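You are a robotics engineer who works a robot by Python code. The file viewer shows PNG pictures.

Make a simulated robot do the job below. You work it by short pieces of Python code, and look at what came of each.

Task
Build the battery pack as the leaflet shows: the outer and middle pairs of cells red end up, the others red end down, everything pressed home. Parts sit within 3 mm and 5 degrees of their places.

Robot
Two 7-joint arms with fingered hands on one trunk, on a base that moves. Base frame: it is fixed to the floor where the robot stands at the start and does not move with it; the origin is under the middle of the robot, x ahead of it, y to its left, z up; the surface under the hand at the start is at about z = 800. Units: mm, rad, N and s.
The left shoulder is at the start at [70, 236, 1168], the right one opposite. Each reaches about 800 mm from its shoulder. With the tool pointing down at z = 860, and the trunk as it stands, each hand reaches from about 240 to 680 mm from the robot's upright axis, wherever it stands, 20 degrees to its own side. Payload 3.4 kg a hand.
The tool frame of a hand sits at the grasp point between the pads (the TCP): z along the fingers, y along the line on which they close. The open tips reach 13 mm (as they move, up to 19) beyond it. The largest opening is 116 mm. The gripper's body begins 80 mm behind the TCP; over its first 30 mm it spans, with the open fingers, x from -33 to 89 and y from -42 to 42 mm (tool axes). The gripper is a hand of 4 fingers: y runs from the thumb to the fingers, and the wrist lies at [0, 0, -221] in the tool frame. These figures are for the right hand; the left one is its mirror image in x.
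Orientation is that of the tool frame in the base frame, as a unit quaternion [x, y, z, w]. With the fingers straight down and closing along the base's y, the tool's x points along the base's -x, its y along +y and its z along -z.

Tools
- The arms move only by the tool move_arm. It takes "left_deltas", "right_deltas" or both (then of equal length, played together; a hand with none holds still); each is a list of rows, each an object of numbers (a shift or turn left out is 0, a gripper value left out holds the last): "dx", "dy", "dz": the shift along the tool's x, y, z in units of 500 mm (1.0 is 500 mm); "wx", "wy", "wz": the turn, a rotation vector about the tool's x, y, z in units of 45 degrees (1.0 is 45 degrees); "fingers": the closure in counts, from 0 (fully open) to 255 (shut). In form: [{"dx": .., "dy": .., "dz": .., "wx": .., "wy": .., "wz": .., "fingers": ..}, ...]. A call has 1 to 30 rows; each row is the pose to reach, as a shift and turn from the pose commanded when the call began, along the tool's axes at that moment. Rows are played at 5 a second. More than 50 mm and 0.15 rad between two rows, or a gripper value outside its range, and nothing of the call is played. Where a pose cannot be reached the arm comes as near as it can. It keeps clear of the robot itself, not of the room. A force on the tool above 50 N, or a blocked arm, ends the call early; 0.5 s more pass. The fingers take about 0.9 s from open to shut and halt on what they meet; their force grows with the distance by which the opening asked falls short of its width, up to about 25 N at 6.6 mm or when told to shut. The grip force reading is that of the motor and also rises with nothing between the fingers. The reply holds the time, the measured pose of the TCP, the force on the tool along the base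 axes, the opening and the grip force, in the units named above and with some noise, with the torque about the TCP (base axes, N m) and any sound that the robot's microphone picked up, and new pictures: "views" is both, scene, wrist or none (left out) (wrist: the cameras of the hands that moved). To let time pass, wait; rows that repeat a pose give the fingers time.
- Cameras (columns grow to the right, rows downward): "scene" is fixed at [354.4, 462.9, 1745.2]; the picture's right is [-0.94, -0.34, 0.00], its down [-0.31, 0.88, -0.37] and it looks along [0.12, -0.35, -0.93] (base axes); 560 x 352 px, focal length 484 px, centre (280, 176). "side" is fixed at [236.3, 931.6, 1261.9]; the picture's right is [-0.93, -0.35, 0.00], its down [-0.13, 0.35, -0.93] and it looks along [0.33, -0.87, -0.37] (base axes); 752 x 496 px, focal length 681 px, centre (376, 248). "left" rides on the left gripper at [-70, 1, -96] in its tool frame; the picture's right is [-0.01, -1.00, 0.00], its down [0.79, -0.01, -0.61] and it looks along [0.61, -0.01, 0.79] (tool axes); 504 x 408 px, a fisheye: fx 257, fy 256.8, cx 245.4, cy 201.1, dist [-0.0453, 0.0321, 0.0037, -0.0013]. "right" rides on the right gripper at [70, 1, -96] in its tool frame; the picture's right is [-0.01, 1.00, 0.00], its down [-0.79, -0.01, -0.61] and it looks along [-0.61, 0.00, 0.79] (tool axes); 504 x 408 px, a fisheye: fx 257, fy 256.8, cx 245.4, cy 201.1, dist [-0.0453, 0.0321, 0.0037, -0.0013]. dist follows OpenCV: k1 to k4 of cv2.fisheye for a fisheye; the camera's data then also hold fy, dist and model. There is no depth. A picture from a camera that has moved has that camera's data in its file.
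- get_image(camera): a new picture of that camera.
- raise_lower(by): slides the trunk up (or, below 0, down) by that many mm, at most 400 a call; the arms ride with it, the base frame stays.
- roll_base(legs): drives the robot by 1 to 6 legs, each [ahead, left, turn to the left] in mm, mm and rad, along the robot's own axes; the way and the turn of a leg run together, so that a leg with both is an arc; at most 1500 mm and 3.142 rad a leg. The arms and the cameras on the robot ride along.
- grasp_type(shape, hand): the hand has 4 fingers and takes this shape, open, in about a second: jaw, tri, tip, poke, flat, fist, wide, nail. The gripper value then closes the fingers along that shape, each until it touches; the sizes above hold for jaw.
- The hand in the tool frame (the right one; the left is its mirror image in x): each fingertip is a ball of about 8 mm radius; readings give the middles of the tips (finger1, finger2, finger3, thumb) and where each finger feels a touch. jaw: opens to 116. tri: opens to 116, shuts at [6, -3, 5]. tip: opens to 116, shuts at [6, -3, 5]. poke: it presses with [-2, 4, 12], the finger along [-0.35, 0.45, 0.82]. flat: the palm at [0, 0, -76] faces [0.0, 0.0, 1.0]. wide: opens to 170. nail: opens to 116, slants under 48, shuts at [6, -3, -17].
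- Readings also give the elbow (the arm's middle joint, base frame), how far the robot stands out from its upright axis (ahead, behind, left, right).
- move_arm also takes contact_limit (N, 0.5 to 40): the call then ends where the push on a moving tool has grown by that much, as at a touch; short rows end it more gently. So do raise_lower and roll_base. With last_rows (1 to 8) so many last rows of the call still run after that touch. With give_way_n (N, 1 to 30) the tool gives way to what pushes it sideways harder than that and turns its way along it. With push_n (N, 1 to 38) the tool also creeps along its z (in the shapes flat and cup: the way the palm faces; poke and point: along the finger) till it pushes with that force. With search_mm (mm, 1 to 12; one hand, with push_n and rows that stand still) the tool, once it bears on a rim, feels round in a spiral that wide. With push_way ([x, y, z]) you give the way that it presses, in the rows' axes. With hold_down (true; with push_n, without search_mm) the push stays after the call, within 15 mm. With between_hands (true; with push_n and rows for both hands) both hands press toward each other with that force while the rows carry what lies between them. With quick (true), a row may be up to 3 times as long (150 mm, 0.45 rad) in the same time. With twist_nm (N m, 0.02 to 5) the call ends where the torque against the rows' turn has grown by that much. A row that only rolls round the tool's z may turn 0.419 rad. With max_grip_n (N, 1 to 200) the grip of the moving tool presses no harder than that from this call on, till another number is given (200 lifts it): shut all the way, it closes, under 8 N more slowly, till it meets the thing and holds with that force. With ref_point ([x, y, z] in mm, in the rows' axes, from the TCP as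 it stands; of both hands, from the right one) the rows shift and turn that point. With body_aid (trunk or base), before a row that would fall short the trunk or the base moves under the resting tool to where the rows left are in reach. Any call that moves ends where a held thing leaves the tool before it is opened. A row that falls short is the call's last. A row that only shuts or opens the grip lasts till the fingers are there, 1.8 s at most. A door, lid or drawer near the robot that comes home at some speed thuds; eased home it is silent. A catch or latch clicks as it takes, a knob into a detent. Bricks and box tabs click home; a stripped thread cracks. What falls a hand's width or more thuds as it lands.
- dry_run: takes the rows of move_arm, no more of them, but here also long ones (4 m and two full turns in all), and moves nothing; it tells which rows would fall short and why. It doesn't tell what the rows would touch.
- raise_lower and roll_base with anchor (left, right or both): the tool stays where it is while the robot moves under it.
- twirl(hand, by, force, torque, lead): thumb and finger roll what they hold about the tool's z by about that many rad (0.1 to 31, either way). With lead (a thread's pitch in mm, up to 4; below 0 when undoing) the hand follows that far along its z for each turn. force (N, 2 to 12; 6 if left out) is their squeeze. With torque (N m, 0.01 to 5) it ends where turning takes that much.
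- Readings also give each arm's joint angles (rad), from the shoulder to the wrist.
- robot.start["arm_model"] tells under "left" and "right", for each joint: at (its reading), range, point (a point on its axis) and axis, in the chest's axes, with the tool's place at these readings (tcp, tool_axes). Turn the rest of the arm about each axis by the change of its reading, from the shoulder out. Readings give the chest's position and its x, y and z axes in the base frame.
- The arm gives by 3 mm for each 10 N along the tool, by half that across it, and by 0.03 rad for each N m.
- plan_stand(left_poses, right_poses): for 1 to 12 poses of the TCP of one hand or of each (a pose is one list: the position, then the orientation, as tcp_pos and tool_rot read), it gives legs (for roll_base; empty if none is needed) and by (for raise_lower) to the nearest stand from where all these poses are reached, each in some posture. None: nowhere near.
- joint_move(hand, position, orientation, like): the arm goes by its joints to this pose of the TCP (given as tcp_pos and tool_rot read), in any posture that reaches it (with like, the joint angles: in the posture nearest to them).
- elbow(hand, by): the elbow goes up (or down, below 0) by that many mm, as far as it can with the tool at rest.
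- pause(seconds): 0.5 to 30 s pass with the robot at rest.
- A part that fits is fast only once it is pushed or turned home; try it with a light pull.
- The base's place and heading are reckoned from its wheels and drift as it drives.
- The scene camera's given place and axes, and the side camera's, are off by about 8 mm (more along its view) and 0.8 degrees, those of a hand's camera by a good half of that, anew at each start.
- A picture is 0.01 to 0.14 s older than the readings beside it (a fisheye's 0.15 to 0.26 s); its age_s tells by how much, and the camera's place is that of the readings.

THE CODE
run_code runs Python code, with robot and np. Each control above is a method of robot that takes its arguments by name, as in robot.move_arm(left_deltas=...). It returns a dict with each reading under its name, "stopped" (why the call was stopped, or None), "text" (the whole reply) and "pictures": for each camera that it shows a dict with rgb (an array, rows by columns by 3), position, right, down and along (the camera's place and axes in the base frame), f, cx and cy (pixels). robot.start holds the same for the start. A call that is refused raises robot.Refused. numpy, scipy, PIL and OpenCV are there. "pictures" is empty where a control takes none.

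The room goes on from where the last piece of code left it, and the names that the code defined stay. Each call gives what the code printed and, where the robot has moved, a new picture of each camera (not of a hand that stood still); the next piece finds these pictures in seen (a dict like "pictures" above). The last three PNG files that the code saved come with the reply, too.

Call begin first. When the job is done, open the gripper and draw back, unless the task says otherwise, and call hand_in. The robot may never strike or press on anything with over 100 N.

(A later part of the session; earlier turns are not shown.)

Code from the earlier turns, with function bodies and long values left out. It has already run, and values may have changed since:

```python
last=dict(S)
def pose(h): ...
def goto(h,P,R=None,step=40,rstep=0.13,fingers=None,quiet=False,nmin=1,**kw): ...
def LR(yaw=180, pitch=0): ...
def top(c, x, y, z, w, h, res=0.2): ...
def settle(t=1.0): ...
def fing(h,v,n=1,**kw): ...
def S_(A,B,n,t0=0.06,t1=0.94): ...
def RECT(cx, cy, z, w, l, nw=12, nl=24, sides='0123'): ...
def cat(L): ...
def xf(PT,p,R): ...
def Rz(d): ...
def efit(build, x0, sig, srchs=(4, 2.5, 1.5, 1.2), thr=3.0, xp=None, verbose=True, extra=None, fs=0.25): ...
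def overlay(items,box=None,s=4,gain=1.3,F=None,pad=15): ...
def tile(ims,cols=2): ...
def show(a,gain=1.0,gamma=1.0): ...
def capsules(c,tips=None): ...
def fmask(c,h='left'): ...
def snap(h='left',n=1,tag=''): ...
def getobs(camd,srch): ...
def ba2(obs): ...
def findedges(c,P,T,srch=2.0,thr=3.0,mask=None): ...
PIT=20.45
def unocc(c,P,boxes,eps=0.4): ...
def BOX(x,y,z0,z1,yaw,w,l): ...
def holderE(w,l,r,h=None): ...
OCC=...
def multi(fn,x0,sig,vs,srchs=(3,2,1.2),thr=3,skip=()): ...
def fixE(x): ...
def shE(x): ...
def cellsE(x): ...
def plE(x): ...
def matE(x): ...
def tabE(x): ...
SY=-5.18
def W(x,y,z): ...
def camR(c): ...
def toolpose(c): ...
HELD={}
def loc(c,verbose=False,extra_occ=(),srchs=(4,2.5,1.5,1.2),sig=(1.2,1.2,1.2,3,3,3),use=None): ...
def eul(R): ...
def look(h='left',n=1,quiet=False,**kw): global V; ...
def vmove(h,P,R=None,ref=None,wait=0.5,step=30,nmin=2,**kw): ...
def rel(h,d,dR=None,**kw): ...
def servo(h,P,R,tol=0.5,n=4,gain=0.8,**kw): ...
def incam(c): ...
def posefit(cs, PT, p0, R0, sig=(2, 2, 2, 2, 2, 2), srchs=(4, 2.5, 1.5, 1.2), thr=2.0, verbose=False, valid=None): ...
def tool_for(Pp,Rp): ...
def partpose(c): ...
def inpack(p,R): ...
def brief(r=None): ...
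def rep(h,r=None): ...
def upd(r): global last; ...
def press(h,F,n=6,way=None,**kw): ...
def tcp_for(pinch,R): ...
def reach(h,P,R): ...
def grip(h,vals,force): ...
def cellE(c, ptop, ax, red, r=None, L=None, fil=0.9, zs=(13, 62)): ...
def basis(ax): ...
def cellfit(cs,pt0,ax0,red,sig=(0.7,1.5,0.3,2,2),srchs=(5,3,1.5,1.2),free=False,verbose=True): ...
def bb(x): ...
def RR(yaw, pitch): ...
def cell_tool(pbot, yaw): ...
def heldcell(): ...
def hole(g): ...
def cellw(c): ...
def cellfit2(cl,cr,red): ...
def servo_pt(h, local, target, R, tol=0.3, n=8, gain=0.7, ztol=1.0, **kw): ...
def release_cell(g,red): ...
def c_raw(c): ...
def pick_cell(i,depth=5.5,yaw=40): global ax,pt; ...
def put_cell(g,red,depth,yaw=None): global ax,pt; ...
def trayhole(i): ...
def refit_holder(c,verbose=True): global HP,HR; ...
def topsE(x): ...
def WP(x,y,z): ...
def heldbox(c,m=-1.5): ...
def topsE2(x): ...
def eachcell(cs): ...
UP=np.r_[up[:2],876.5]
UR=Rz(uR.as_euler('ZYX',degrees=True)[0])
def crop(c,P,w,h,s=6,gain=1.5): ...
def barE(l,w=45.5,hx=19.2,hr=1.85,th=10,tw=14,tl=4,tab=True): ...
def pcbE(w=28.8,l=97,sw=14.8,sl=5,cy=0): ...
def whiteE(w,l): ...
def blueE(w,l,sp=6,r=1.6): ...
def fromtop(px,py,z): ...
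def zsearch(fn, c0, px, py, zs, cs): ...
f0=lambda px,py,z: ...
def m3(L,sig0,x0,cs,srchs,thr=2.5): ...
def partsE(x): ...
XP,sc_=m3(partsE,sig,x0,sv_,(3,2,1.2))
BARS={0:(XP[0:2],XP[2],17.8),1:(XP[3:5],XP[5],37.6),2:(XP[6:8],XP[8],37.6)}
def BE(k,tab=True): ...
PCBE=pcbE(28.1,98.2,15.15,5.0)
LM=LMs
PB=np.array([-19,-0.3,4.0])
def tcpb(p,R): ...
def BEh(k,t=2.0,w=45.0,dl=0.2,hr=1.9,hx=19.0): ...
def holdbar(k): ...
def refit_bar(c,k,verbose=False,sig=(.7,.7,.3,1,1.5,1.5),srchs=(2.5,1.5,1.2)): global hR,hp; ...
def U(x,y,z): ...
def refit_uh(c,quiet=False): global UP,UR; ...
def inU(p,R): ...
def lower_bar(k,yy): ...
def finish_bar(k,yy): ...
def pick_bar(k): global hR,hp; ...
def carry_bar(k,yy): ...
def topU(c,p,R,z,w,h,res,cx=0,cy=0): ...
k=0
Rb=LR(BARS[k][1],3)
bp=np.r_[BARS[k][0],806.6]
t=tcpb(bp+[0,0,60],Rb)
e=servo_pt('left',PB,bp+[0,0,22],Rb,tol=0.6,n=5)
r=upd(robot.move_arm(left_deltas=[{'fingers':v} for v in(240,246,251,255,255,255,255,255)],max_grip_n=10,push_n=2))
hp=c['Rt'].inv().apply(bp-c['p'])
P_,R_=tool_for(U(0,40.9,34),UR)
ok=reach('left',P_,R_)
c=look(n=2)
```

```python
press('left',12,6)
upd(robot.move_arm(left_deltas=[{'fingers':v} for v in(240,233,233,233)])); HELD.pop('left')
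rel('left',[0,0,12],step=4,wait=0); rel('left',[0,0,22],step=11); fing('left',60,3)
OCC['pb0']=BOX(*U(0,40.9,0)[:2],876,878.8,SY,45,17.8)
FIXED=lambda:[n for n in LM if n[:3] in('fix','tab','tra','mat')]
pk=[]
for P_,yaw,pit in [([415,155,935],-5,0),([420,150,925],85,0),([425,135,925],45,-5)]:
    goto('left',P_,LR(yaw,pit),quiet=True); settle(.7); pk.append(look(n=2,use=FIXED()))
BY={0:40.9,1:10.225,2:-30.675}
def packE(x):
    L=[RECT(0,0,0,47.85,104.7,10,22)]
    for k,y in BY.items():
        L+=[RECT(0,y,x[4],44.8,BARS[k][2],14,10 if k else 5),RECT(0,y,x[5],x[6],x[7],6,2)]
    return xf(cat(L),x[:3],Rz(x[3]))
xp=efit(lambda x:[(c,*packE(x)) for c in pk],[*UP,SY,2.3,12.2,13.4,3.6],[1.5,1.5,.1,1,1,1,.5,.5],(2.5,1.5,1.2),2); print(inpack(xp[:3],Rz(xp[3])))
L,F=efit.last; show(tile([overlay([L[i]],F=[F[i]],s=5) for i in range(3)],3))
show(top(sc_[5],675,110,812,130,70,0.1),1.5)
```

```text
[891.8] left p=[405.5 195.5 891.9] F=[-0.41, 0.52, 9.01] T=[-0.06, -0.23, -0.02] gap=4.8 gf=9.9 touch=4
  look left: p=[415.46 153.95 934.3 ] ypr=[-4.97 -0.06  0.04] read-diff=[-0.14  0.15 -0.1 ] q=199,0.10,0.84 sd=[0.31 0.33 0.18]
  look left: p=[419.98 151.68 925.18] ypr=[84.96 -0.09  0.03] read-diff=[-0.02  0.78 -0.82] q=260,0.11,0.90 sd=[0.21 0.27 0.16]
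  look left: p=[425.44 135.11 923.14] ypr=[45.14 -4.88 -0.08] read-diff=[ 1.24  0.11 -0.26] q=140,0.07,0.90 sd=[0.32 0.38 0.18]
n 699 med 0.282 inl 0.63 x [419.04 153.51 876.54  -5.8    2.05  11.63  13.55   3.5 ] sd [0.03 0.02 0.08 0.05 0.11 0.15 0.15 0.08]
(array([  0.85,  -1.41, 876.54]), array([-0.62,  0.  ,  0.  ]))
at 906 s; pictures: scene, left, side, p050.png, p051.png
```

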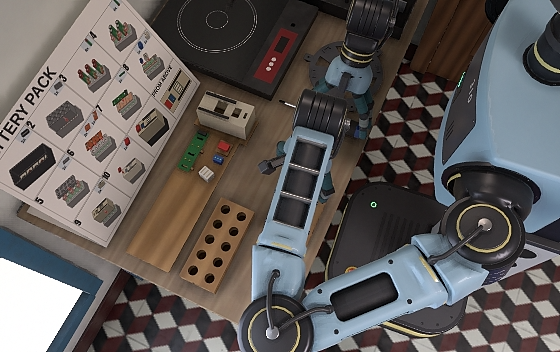

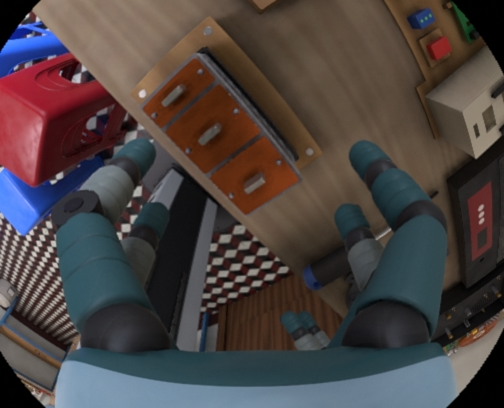

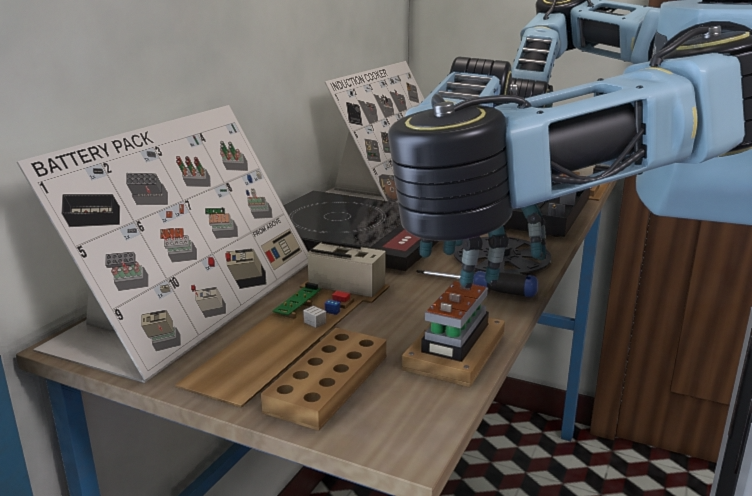

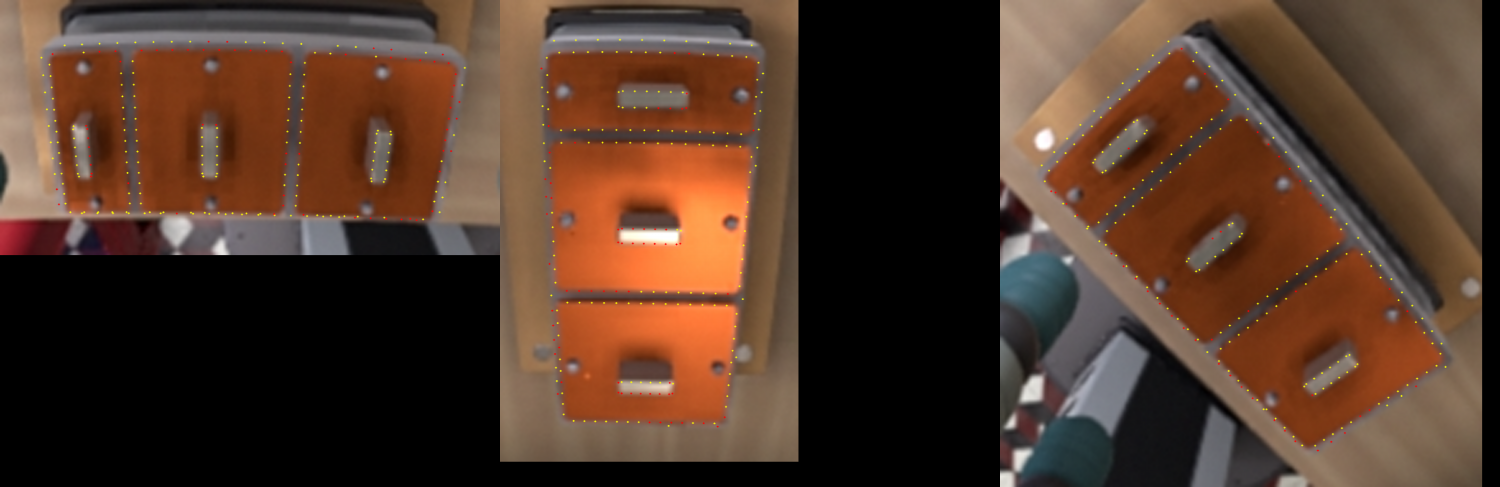

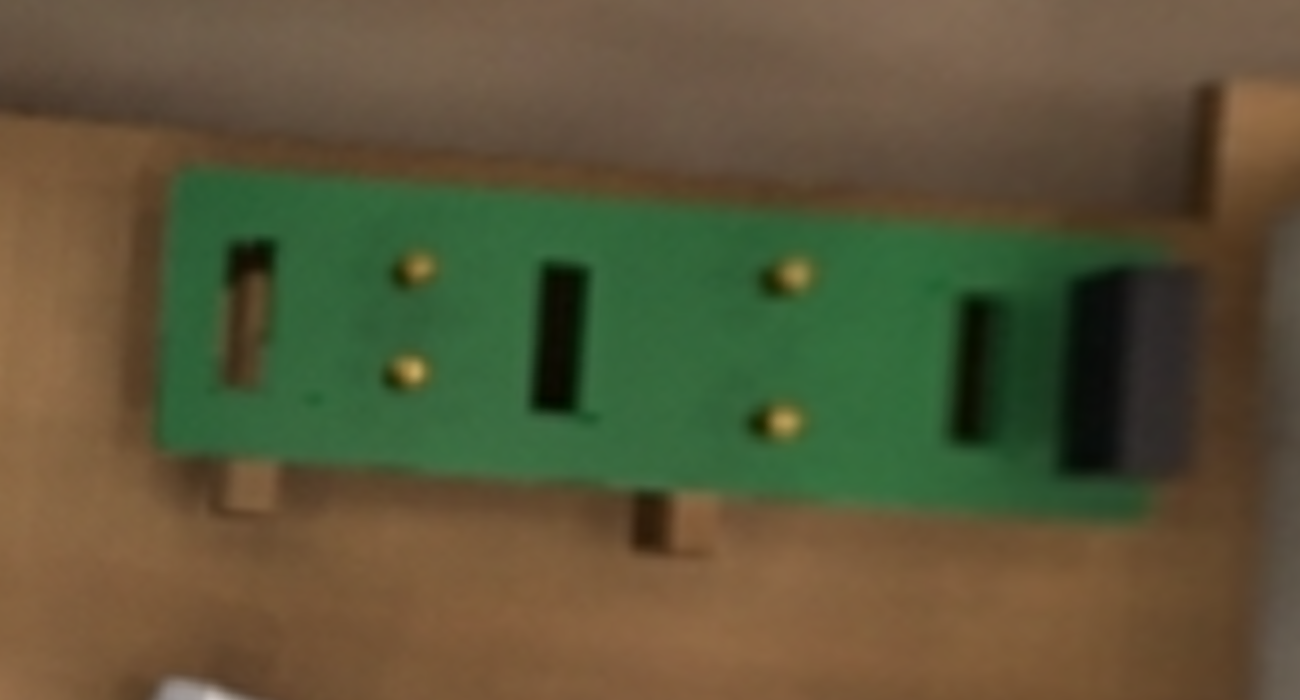

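```python
UP=np.r_[xp[:2],876.5];UR=Rz(xp[3])
def packM(): return packE([0,0,0,0,2.1,11.8,13.5,3.5])
PACKM=packM(); LM.pop('uh'); LM['pk']=xf(PACKM,UP,UR)
for n in('pb0','pb1','pb2'): OCC.pop(n)
for k,y in BY.items(): OCC['tab%d'%k+'_']=BOX(*U(0,y,0)[:2],878,888.5,SY,14,4)
OCC={('ptab'+n[3] if n.startswith('tab') and n.endswith('_') else n):b for n,b in OCC.items()}
PP=XP[20:23].copy();PYW=XP[23]; Rp=LR(90+PYW,0)
gp=PP+Rz(PYW).apply([0,-2,0])
goto('left',[560,130,935],Rp,fingers=178,quiet=True)
goto('left',[gp[0],gp[1]+3,880],Rp,step=25); settle(.5); c=look()
vmove('left',[gp[0],gp[1],845],Rp,step=8,contact_limit=3); look()
servo('left',[gp[0],gp[1],835],Rp,0.7,n=3,contact_limit=3)
c=V; print(last['left_finger_gap'],last['left_elbow'])
show(overlay(c['fit'][0],F=c['fit'][1],s=3,box=(20,0,504,340)))
```

```text
[910.3] left p=[675.9 106.3 877.9] F=[-0.7, -1.0, -0.1] T=[-0.03, 0.0, 0.01] gap=35.2 gf=0.1 touch=0
  look left: p=[675.28 105.92 880.95] ypr=[85.26 -0.03 -0.16] read-diff=[-0.62 -0.58  2.65] q=253,0.15,0.82 sd=[0.16 0.22 0.17]
  look left: p=[675.4  110.28 844.18] ypr=[85.24  0.02 -0.17] read-diff=[ 0.3  -0.42  0.68] q=193,0.17,0.84 sd=[0.13 0.2  0.13]
  servo 2 err [ 0.09  0.82 -1.06] [0.08 0.08 0.3 ] q 168 0.17 0.87
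35.2 [428.1, 285.0, 1094.5]
at 918 s; pictures: scene, left, side, p052.png
```

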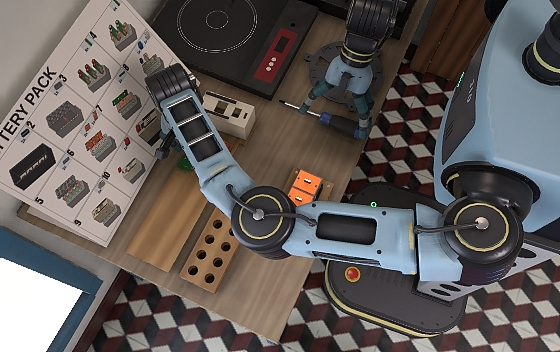

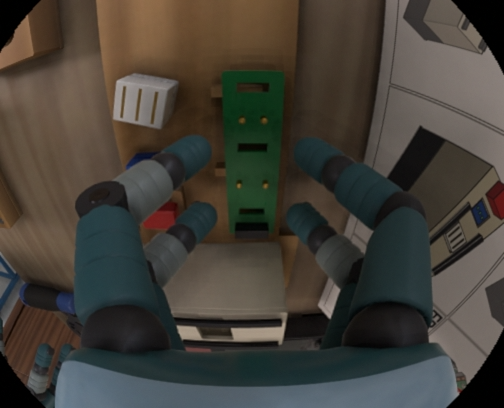

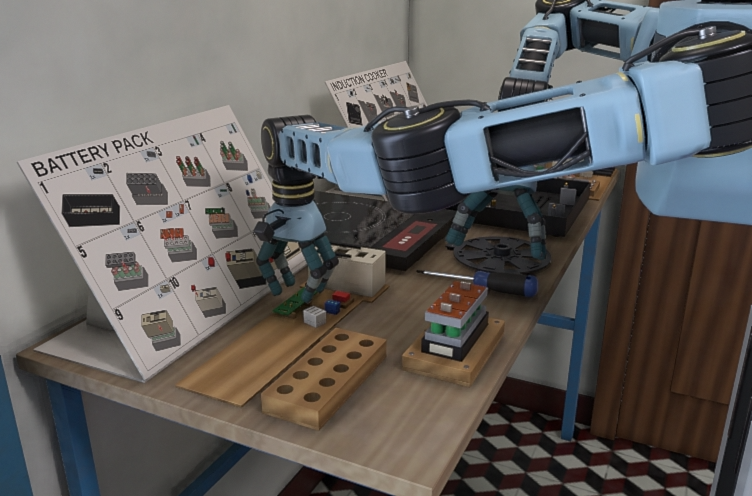

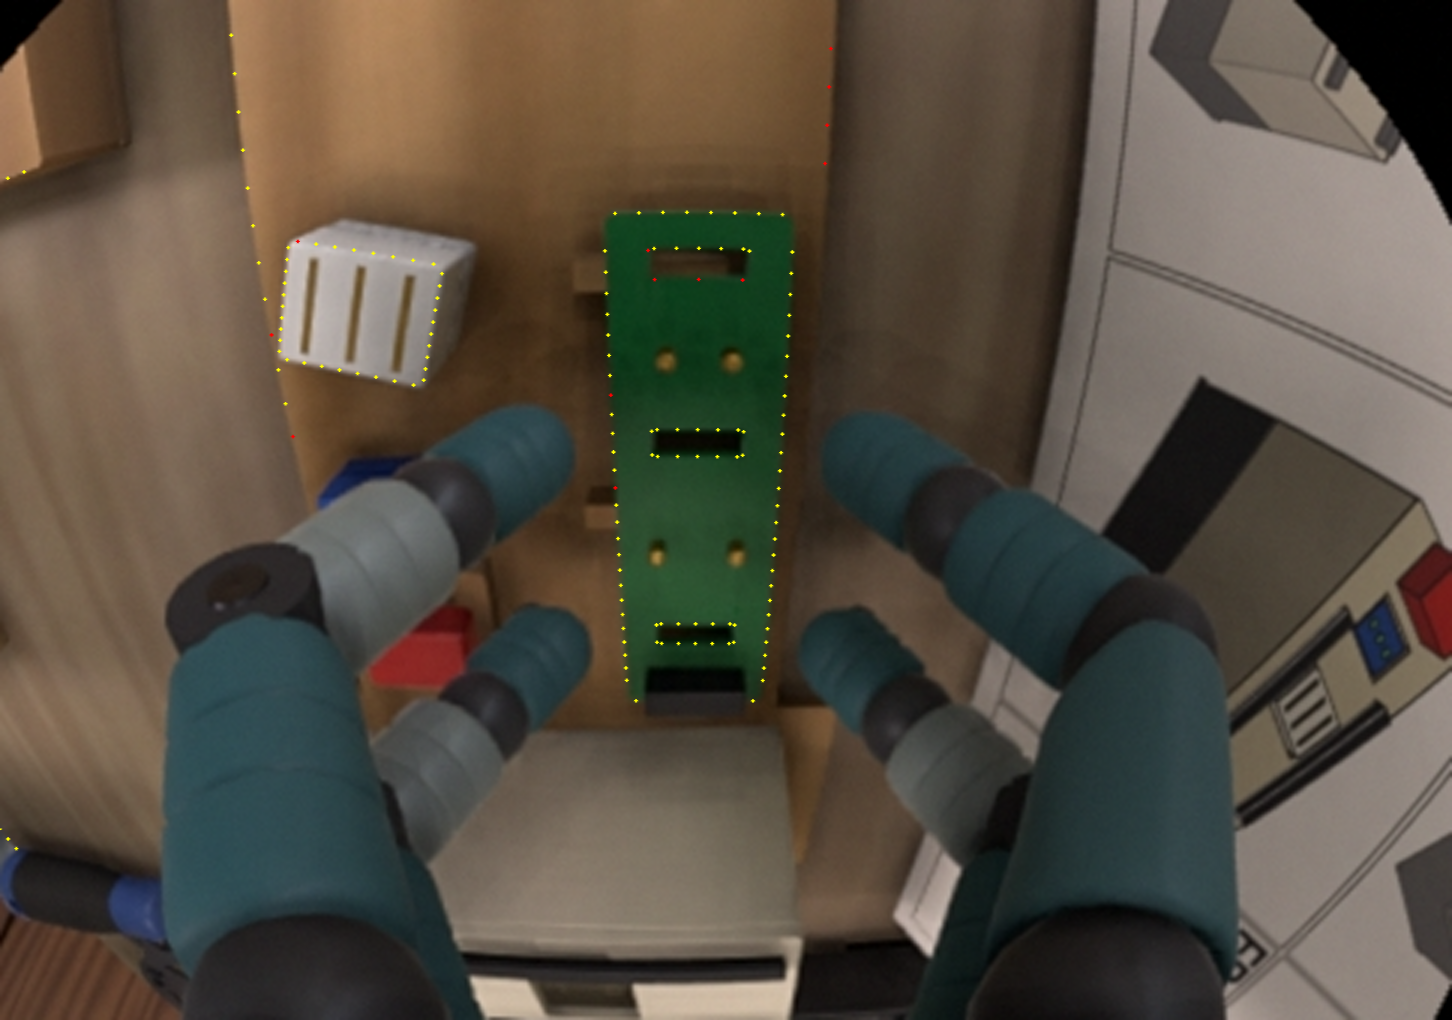

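```python
c_pcb=V
r=vmove('left',[gp[0],gp[1],821],Rp,step=3,contact_limit=3); look()
servo('left',[gp[0],gp[1],818.2],Rp,0.5,n=5,gain=0.7,contact_limit=3); rep('left'); print(last['left_fingertips'])
pre=V; LM.pop('pcb')
r=upd(robot.move_arm(left_deltas=[{'fingers':v} for v in(184,189,193,198,204,210,215,215,215)],max_grip_n=10)); rep('left'); print(r['left_fingertips'],r.get('left_touch'))
c=look()
hp=pre['Rt'].inv().apply(PP-pre['p']); hR=pre['Rt'].inv()*Rz(PYW); print(hp)
hp,hR=posefit([incam(c)],PCBE,hp,hR,sig=(1,1.5,1,3,2,2),verbose=True)
rel('left',[0,0,12],step=3); rep('left'); c=look()
hp,hR=posefit([incam(c)],PCBE,hp,hR,sig=(1,1.5,1,3,2,2),verbose=True); print(hp,partpose(c)[0],partpose(c)[1].as_euler('ZYX',degrees=True))
show(overlay(efit.last[0],F=efit.last[1],s=6,gain=1.8,pad=25))
```

```text
look left: p=[675.19 109.24 820.25] ypr=[85.8   0.11  0.04] read-diff=[-0.71 -1.56  0.75] q=160,0.17,0.83 sd=[0.13 0.16 0.1 ]
  servo 4 err [ 0.74 -0.22  0.09] [-0.04 -0.04 -0.2 ] q 162 0.17 0.82
[925.9] left p=[672.7 109.2 817.5] F=[0.48, -0.8, 3.73] T=[0.04, 0.12, 0.04] gap=35.6 gf=0.0 touch=4
[[-19.2, 24.3, 4.6], [18.7, 25.9, 4.3], [18.9, -27.5, 4.7], [-19.6, -25.3, 4.0]]
[927.9] left p=[673.4 109.7 816.4] F=[0.22, -0.61, 2.44] T=[-0.01, 0.05, 0.0] gap=29.7 gf=9.8 touch=4
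[[-19.2, 19.0, 2.8], [19.1, 19.7, 2.9], [18.7, -20.3, 3.9], [-18.7, -20.7, 3.4]] [[-17.4, 14.1, 4.3], [18.9, 14.6, 4.5], [17.8, -15.3, 5.2], [-19.9, -15.0, 3.4]]
  look left: p=[673.93 109.03 816.86] ypr=[85.85 -0.12  0.15] read-diff=[ 0.53 -0.67  0.46] q=55,0.13,0.78 sd=[0.16 0.2  0.24]
[-1.84 -0.76  3.46]
n 86 med 0.199 inl 0.77 x [-0.04  0.32 -1.08 -0.81 -0.15  1.29] sd [0.1  0.05 0.2  0.83 0.23 0.09]
[929.8] left p=[674.3 109.7 828.4] F=[0.15, -0.19, 0.03] T=[-0.01, 0.01, -0.01] gap=29.4 gf=10.4 touch=4
  look left: p=[674.76 108.83 829.35] ypr=[85.89 -0.18  0.08] read-diff=[ 0.46 -0.87  0.95] q=64,0.16,0.77 sd=[0.18 0.22 0.25]
n 85 med 0.203 inl 0.80 x [ 0.13  0.12  0.11  0.61 -0.02  0.25] sd [0.1  0.05 0.19 0.76 0.22 0.09]
[-1.75 -0.32  2.49] [675.21 110.56 826.87] [-5.85  0.25  0.31]
at 930 s; pictures: scene, left, side, p053.png
```

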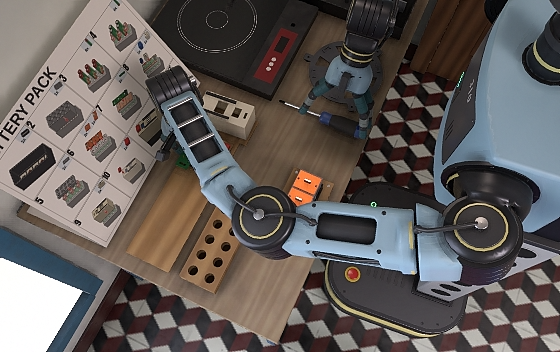

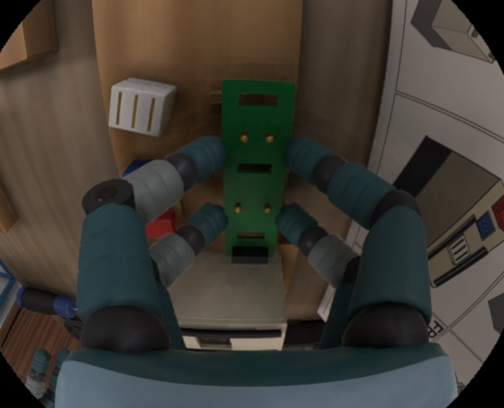

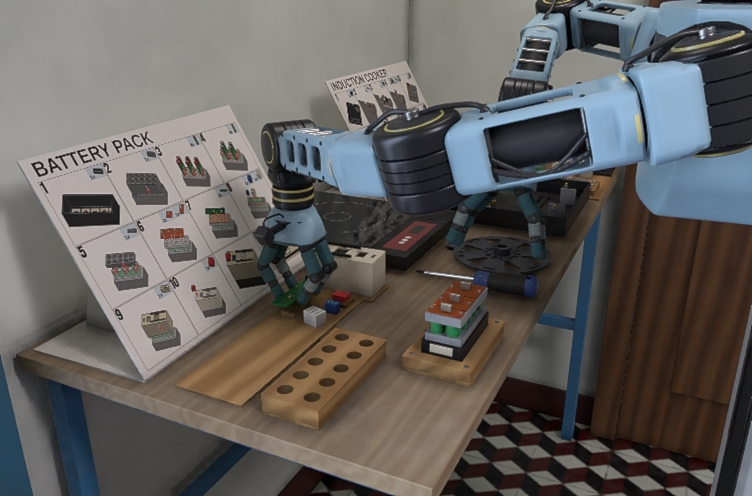

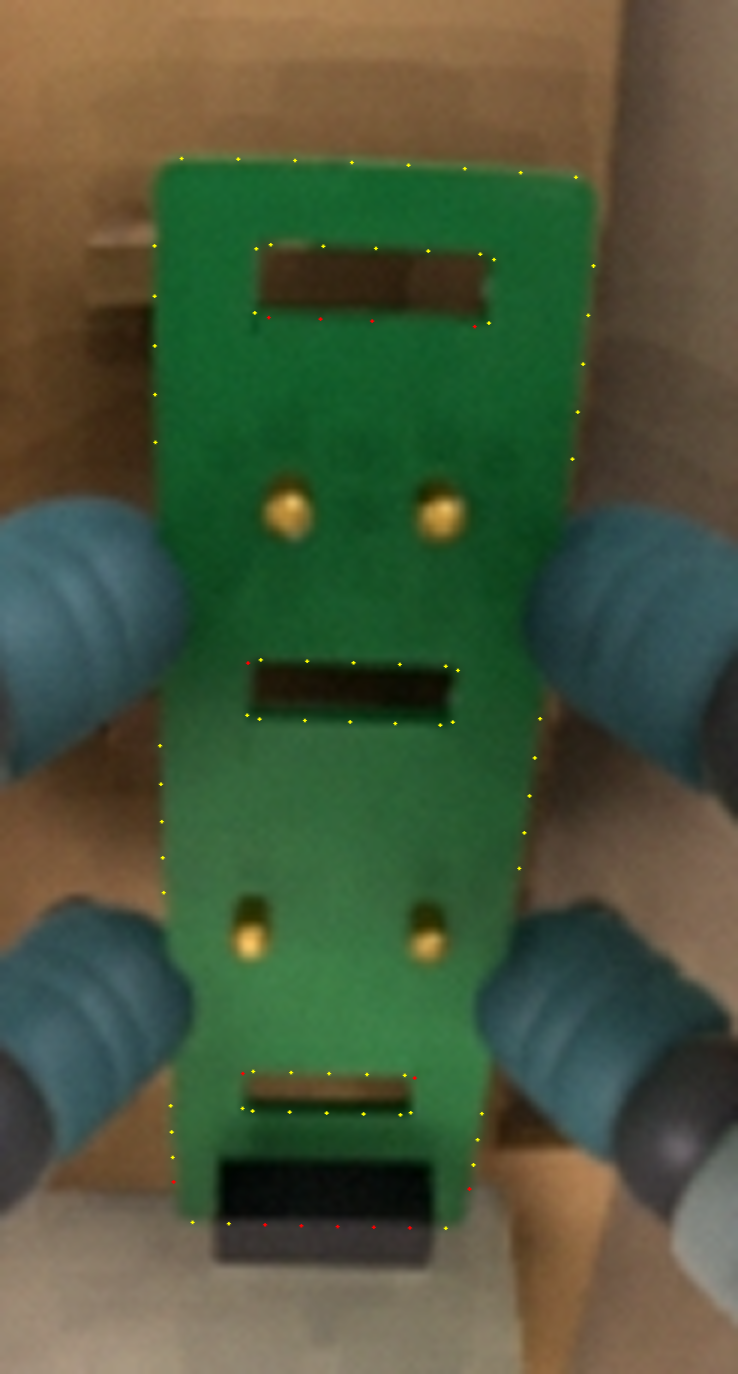

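```python
PCBH=cat([RECT(0,0,0,28.1,98.2,10,36,'012')]+[RECT(0,y*PIT,0,15.1,4.9,7,2,'012') for y in(2,0.5,-1.5)]+[RECT(0,y*PIT,0,15.1,4.9,7,2,'3') for y in(0.5,-1.5)])
PCBH=cat([RECT(0,0,0,28.1,98.2,10,36,'012')]+[RECT(0,y*PIT,0,15.1,4.9,3,7,'02') for y in(2,0.5,-1.5)][:0]+[S_([-7.55,y*PIT+2.45,0],[7.55,y*PIT+2.45,0],7,.1,.9) for y in(2,.5,-1.5)]+[S_([s*7.55,y*PIT-1.5,0],[s*7.55,y*PIT+2,0],3,.1,.9) for y in(2,.5,-1.5) for s in(-1,1)])
def refit_pcb(c,verbose=False,sig=(.7,.7,.4,1.5,1,1.5),srchs=(2.5,1.5,1.2)):
    global hp,hR
    hp,hR=posefit([incam(c)],PCBH,hp,hR,sig=sig,srchs=srchs,thr=1.5,verbose=verbose)
    HELD['left']=(hp+hR.apply([0,0,-1]),hR,np.array([14,49,1.5]))
refit_pcb(c,True)
def refit_pk(c,model=None,quiet=False):
    global UP,UR
    model=model or PACKM
    c2=loc(c_raw(c),use=FIXED())
    occ=[b for n,b in OCC.items() if n[:4]=='ptab' or n[:2]=='pp']+([heldbox(c2)] if 'left' in HELD else [])
    P=xf(model,UP,UR)[0]; ok=unocc(c2,P,occ,0.6)
    if 'left' in HELD: ok&=unocc(c2,P,[heldbox(c2)],-1.0)
    p,R=posefit([c2],model,UP,UR,sig=(1,1,0.2,0.05,0.05,0.6),srchs=(2.5,1.5,1.2),valid=[ok])
    if not quiet: print('  pack',inpack(p,R),'q %d %.2f %.2f'%efit.q)
    if efit.q[2]>0.55 and efit.q[0]>30:
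        UP=np.r_[p[:2],876.5];UR=Rz(R.as_euler('ZYX',degrees=True)[0]);LM['pk']=xf(model,UP,UR)
p,R=pose('left'); goto('left',[p[0],p[1]+15,860],R,step=10,quiet=True); goto('left',[p[0]-30,p[1]+25,925],R,step=20,quiet=True)
P_,R_=tool_for(U(0,0,36),UR); goto('left',P_,R_,step=25); settle(0.5); c=look(); refit_pcb(c,True); refit_pk(c); c=look()
P_,R_=tool_for(U(0,0,19),UR); vmove('left',P_,R_,step=5,contact_limit=2); c=look(n=2); refit_pcb(c,True); refit_pk(c); c=look()
print(inU(*partpose(c)))
show(overlay(c['fit'][0]+[(c,*xf(PCBH,*partpose(c)))],s=5.5,box=(160,20,350,280),gain=1.6))
```

```text
n 87 med 0.200 inl 0.87 x [ 0.07 -0.03  0.17 -0.45  0.24  0.02] sd [0.09 0.05 0.17 0.91 0.25 0.07]
[935.0] left p=[416.8 154.3 913.7] F=[0.2, 0.3, -0.9] T=[0.04, 0.02, -0.02] gap=29.3 gf=10.0 touch=4
  look left: p=[416.94 154.29 914.95] ypr=[85.81 -0.05 -0.31] read-diff=[0.14 0.09 0.75] q=355,0.16,0.86 sd=[0.12 0.15 0.13]
n 87 med 0.150 inl 0.84 x [-0.33 -0.09 -0.37 -0.19  0.23 -0.31] sd [0.08 0.05 0.16 0.92 0.24 0.08]
  pack (array([  0.8 ,  -1.32, 876.52]), array([-0.69,  0.  ,  0.  ])) q 64 0.16 0.75
  look left: p=[416.95 154.38 914.97] ypr=[85.8  -0.02 -0.31] read-diff=[0.15 0.18 0.77] q=357,0.15,0.87 sd=[0.11 0.15 0.12]
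  look left: p=[419.48 150.42 896.97] ypr=[85.78 -0.41 -1.1 ] read-diff=[0.58 1.12 1.17] q=324,0.13,0.87 sd=[0.1  0.12 0.12]
n 88 med 0.120 inl 0.88 x [ 0.06  0.01  0.1  -0.13  0.13  0.05] sd [0.08 0.05 0.16 0.95 0.23 0.07]
  pack (array([  0.87,  -1.42, 876.49]), array([-0.68, -0.  ,  0.  ])) q 60 0.12 0.87
  look left: p=[419.53 150.31 896.98] ypr=[85.79 -0.45 -1.08] read-diff=[0.63 1.01 1.18] q=326,0.15,0.87 sd=[0.1  0.13 0.11]
(array([ 1.22, -1.15, 18.12]), array([ 0.15, -0.15, -0.01]))
at 937 s; pictures: scene, left, side, p054.png
```

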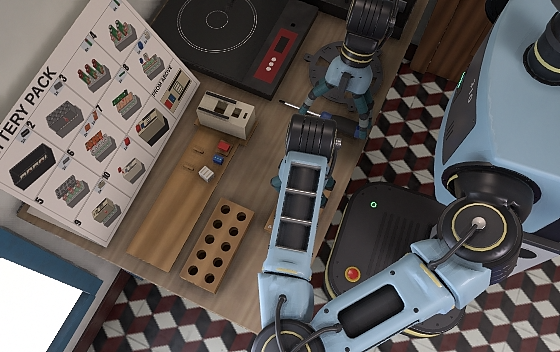

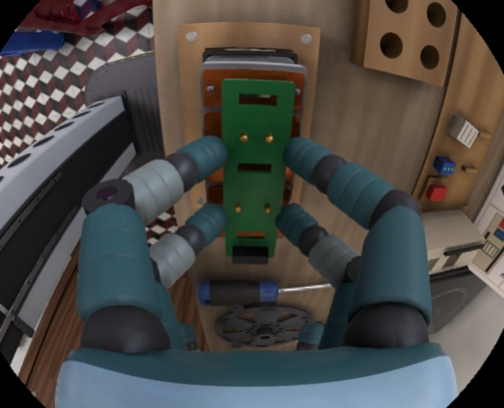

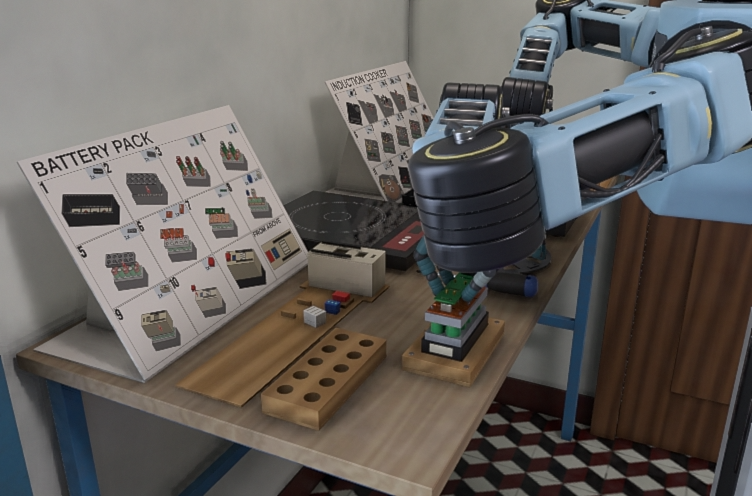

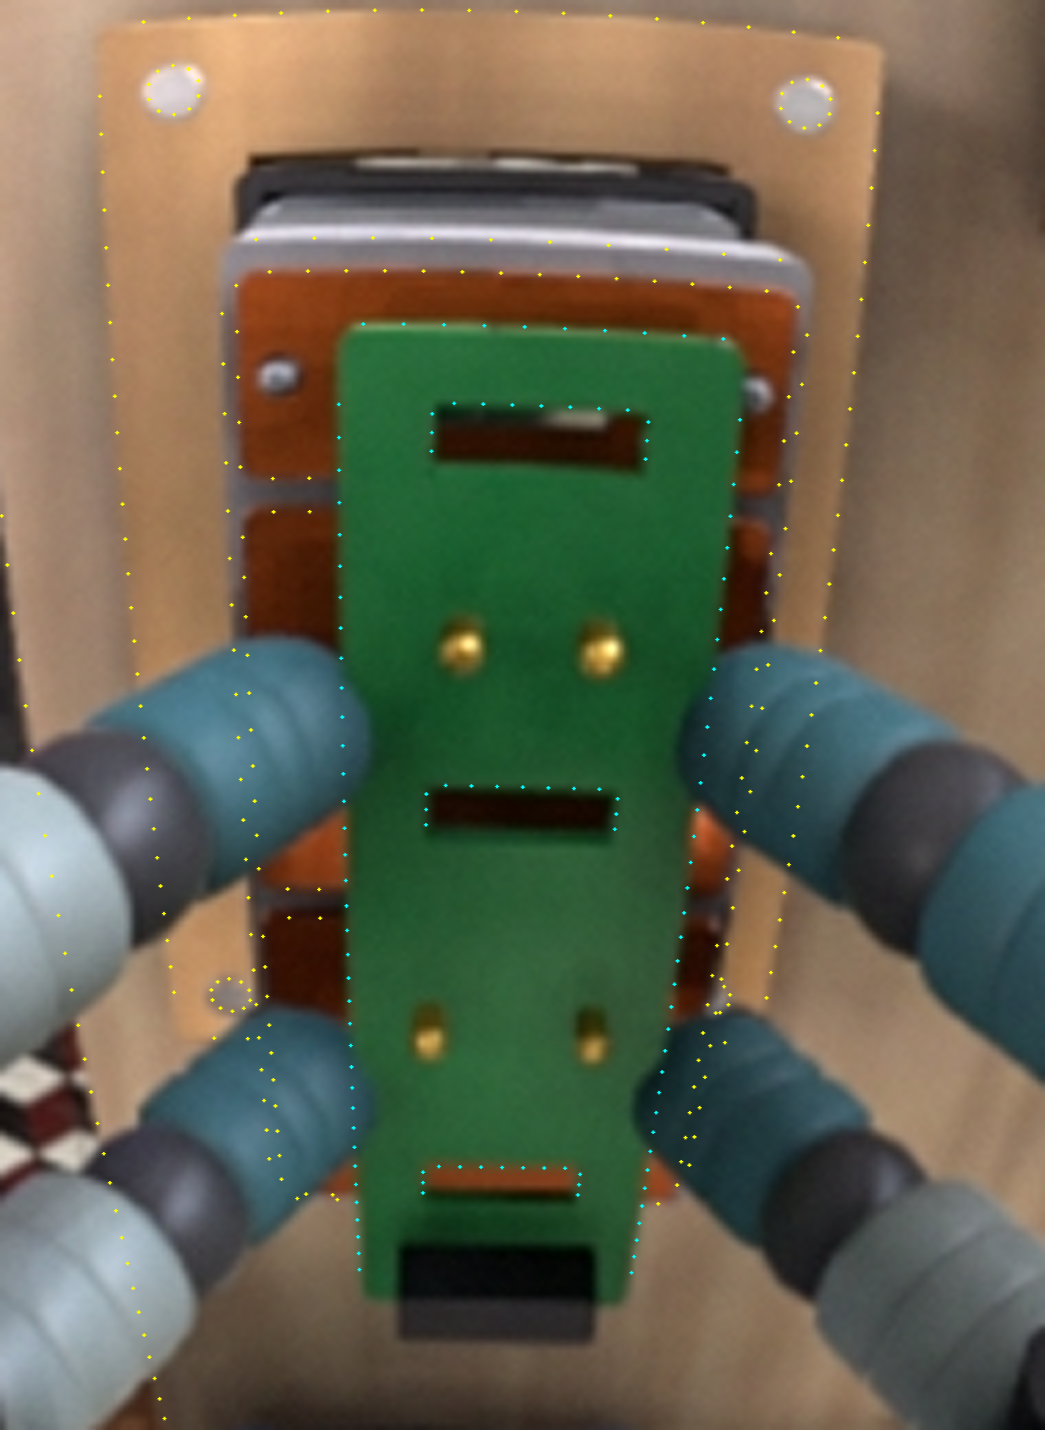

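```python
P_,R_=tool_for(U(0,0,15.6),UR)
servo_pt('left',hp,U(0,0,15.6),R_,tol=0.3,n=10,ztol=0.7,gain=0.65)
refit_pcb(V); print('  before',inU(*partpose(V)))
r=rel('left',[0,0,-5],step=0.6,contact_limit=2.5); rep('left'); c=look(n=2)
refit_pcb(c,True,sig=(1,1,1.5,3,3,2),srchs=(4,2.5,1.2)); print('  after',inU(*partpose(c)),hp)
show(overlay([(c,*xf(PCBH,*partpose(c)))],s=6,box=(180,50,330,270),gain=1.6))
cr=snap('right',n=2); show(crop(cr,U(0,-30,8),90,70,12,2))
```

```text
servo 10 err [0.5  0.18 1.12] [-0.04  0.15 -0.18] q 321 0.16 0.83
  before (array([-0.47, -0.21, 14.34]), array([ 0.19, -0.16,  0.33]))
[950.5] left p=[418.2 152.4 892.2] F=[-0.1, 0.9, 1.7] T=[0.04, 0.01, 0.03] gap=27.1 gf=10.3 touch=4
   >> stopped in row 7 (left hand): the force on the tool changed by as much as was asked; the commanded pose now lies on the row's line, as far along as the tool got
[951.0] left p=[418.1 152.4 892.2] F=[-0.02, 0.36, 1.42] T=[0.05, 0.04, 0.02] gap=27.1 gf=10.0 touch=4
  look left: p=[418.89 152.04 891.76] ypr=[85.82 -0.63 -1.03] read-diff=[ 0.79 -0.36 -0.44] q=311,0.18,0.83 sd=[0.09 0.14 0.11]
n 83 med 0.106 inl 0.96 x [-0.    0.04  0.62  0.1   1.6   0.15] sd [0.08 0.05 0.17 1.19 0.28 0.07]
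  after (array([ 0.39,  0.54, 12.14]), array([ 0.02, -0.25, -1.16])) [-1.97 -0.4   3.15]
at 951 s; pictures: scene, left, side, p055.png, p056.png
```

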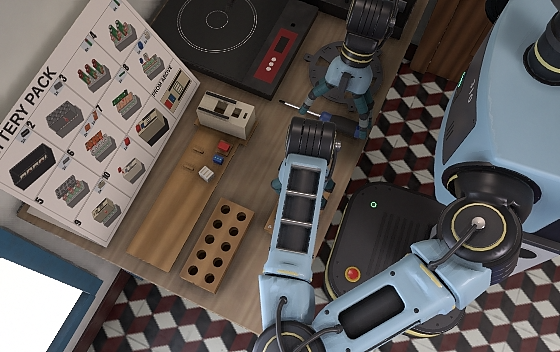

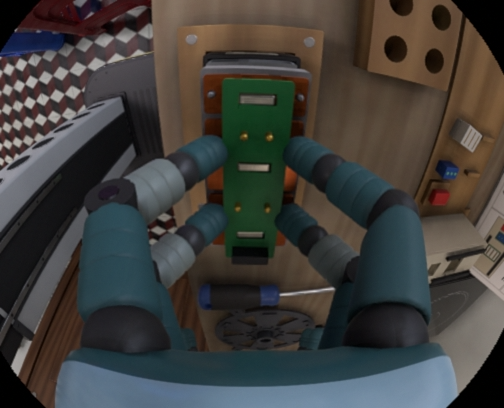

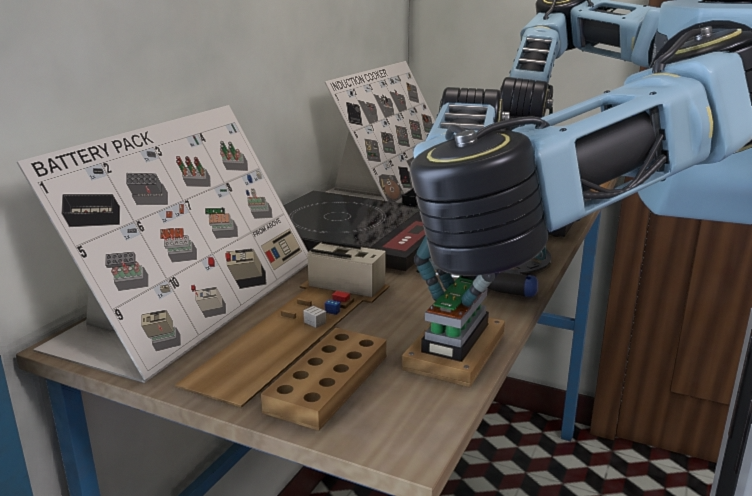

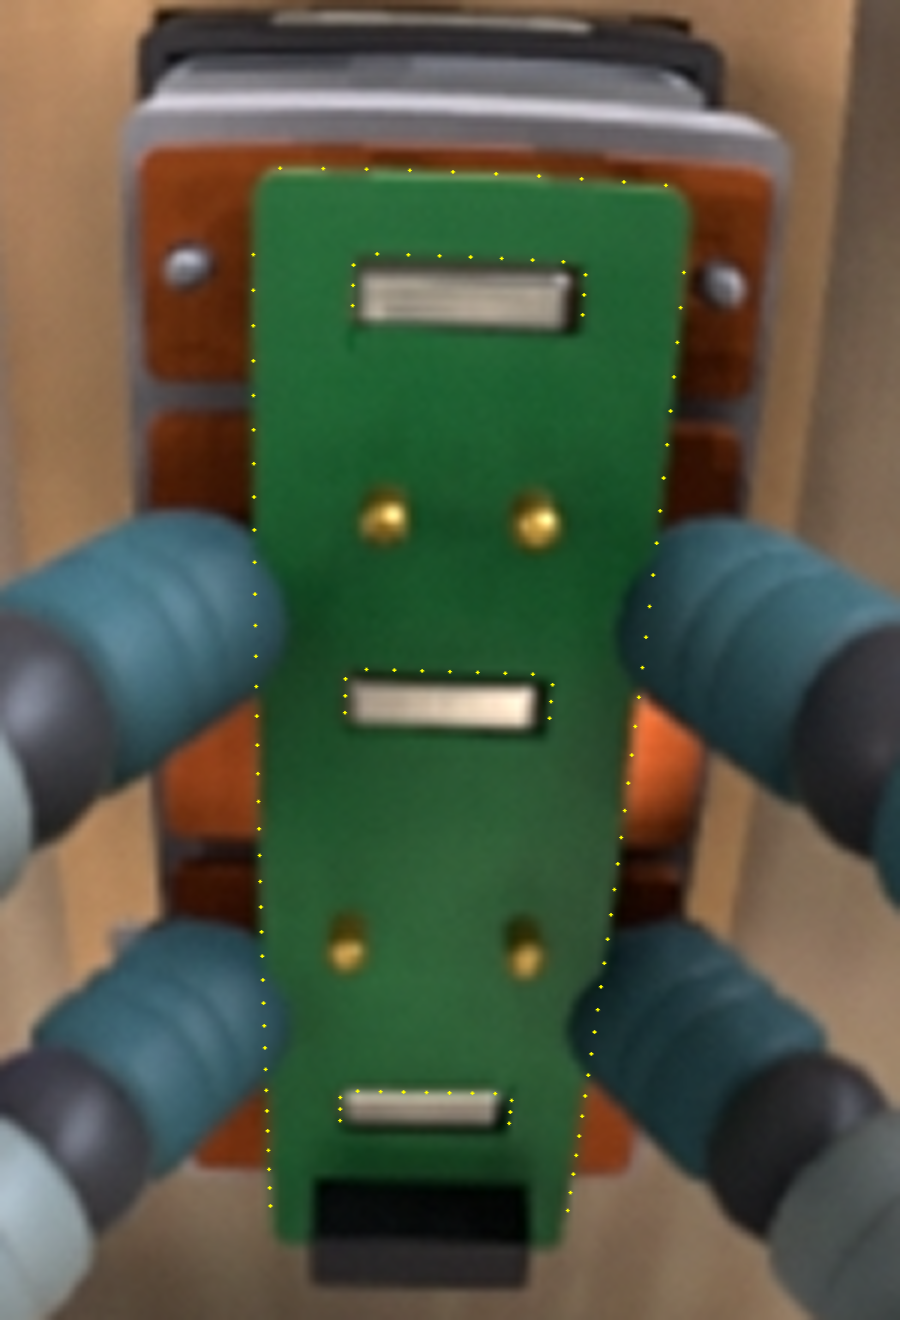

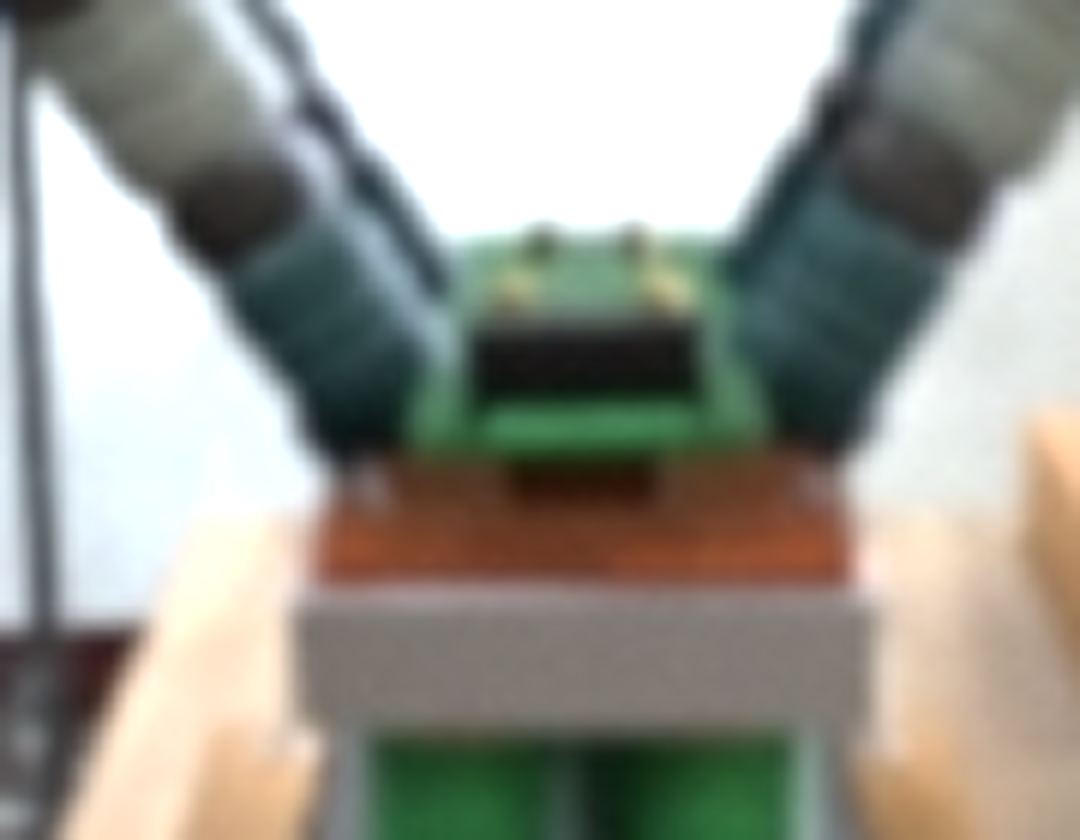

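```python
upd(robot.move_arm(left_deltas=[{'fingers':v} for v in(203,196,190,184,178,174,174,174)])); rep('left'); HELD.pop('left')
rel('left',[0,0,14],step=4,wait=0); rel('left',[0,0,14],step=7); fing('left',120,3)
OCC['ppcb']=BOX(*UP[:2],878.5,881,SY,28.1,98.2)
c=look(n=2); refit_pk(c); c=look()
PCBT=cat([RECT(0,0,0,28.1,98.2,10,36,'012')])
p,R=posefit([c],PCBT,U(0,0,4.3),UR,sig=(1,1,4,4,4,1),srchs=(4,2.5,1.2),verbose=True); print(inU(p,R))
show(overlay(efit.last[0],F=efit.last[1],s=6,gain=1.6,pad=25))
cr=snap('right',n=2); show(crop(cr,U(0,-30,8),90,70,12,2))
```

```text
[953.0] left p=[418.3 152.4 891.7] F=[0.06, -0.02, 0.8] T=[0.03, 0.02, 0.05] gap=36.7 gf=0.2 touch=0
  look left: p=[418.75 152.24 919.63] ypr=[85.85 -0.57 -1.08] read-diff=[0.95 0.24 0.73] q=493,0.19,0.81 sd=[0.1  0.14 0.1 ]
  pack (array([  0.91,  -1.18, 876.26]), array([-0.54,  0.  ,  0.  ])) q 169 0.26 0.73
  look left: p=[418.79 152.49 919.61] ypr=[85.83 -0.48 -1.08] read-diff=[0.99 0.49 0.71] q=492,0.19,0.82 sd=[0.1  0.13 0.11]
n 81 med 0.093 inl 0.99 x [-0.06  0.11 -0.47 -0.3  -0.1  -0.24] sd [0.08 0.13 0.48 0.79 3.32 0.08]
(array([-0.07,  0.1 ,  3.83]), array([-0.24, -0.13, -0.29]))
at 957 s; pictures: scene, left, side, p057.png, p058.png
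```

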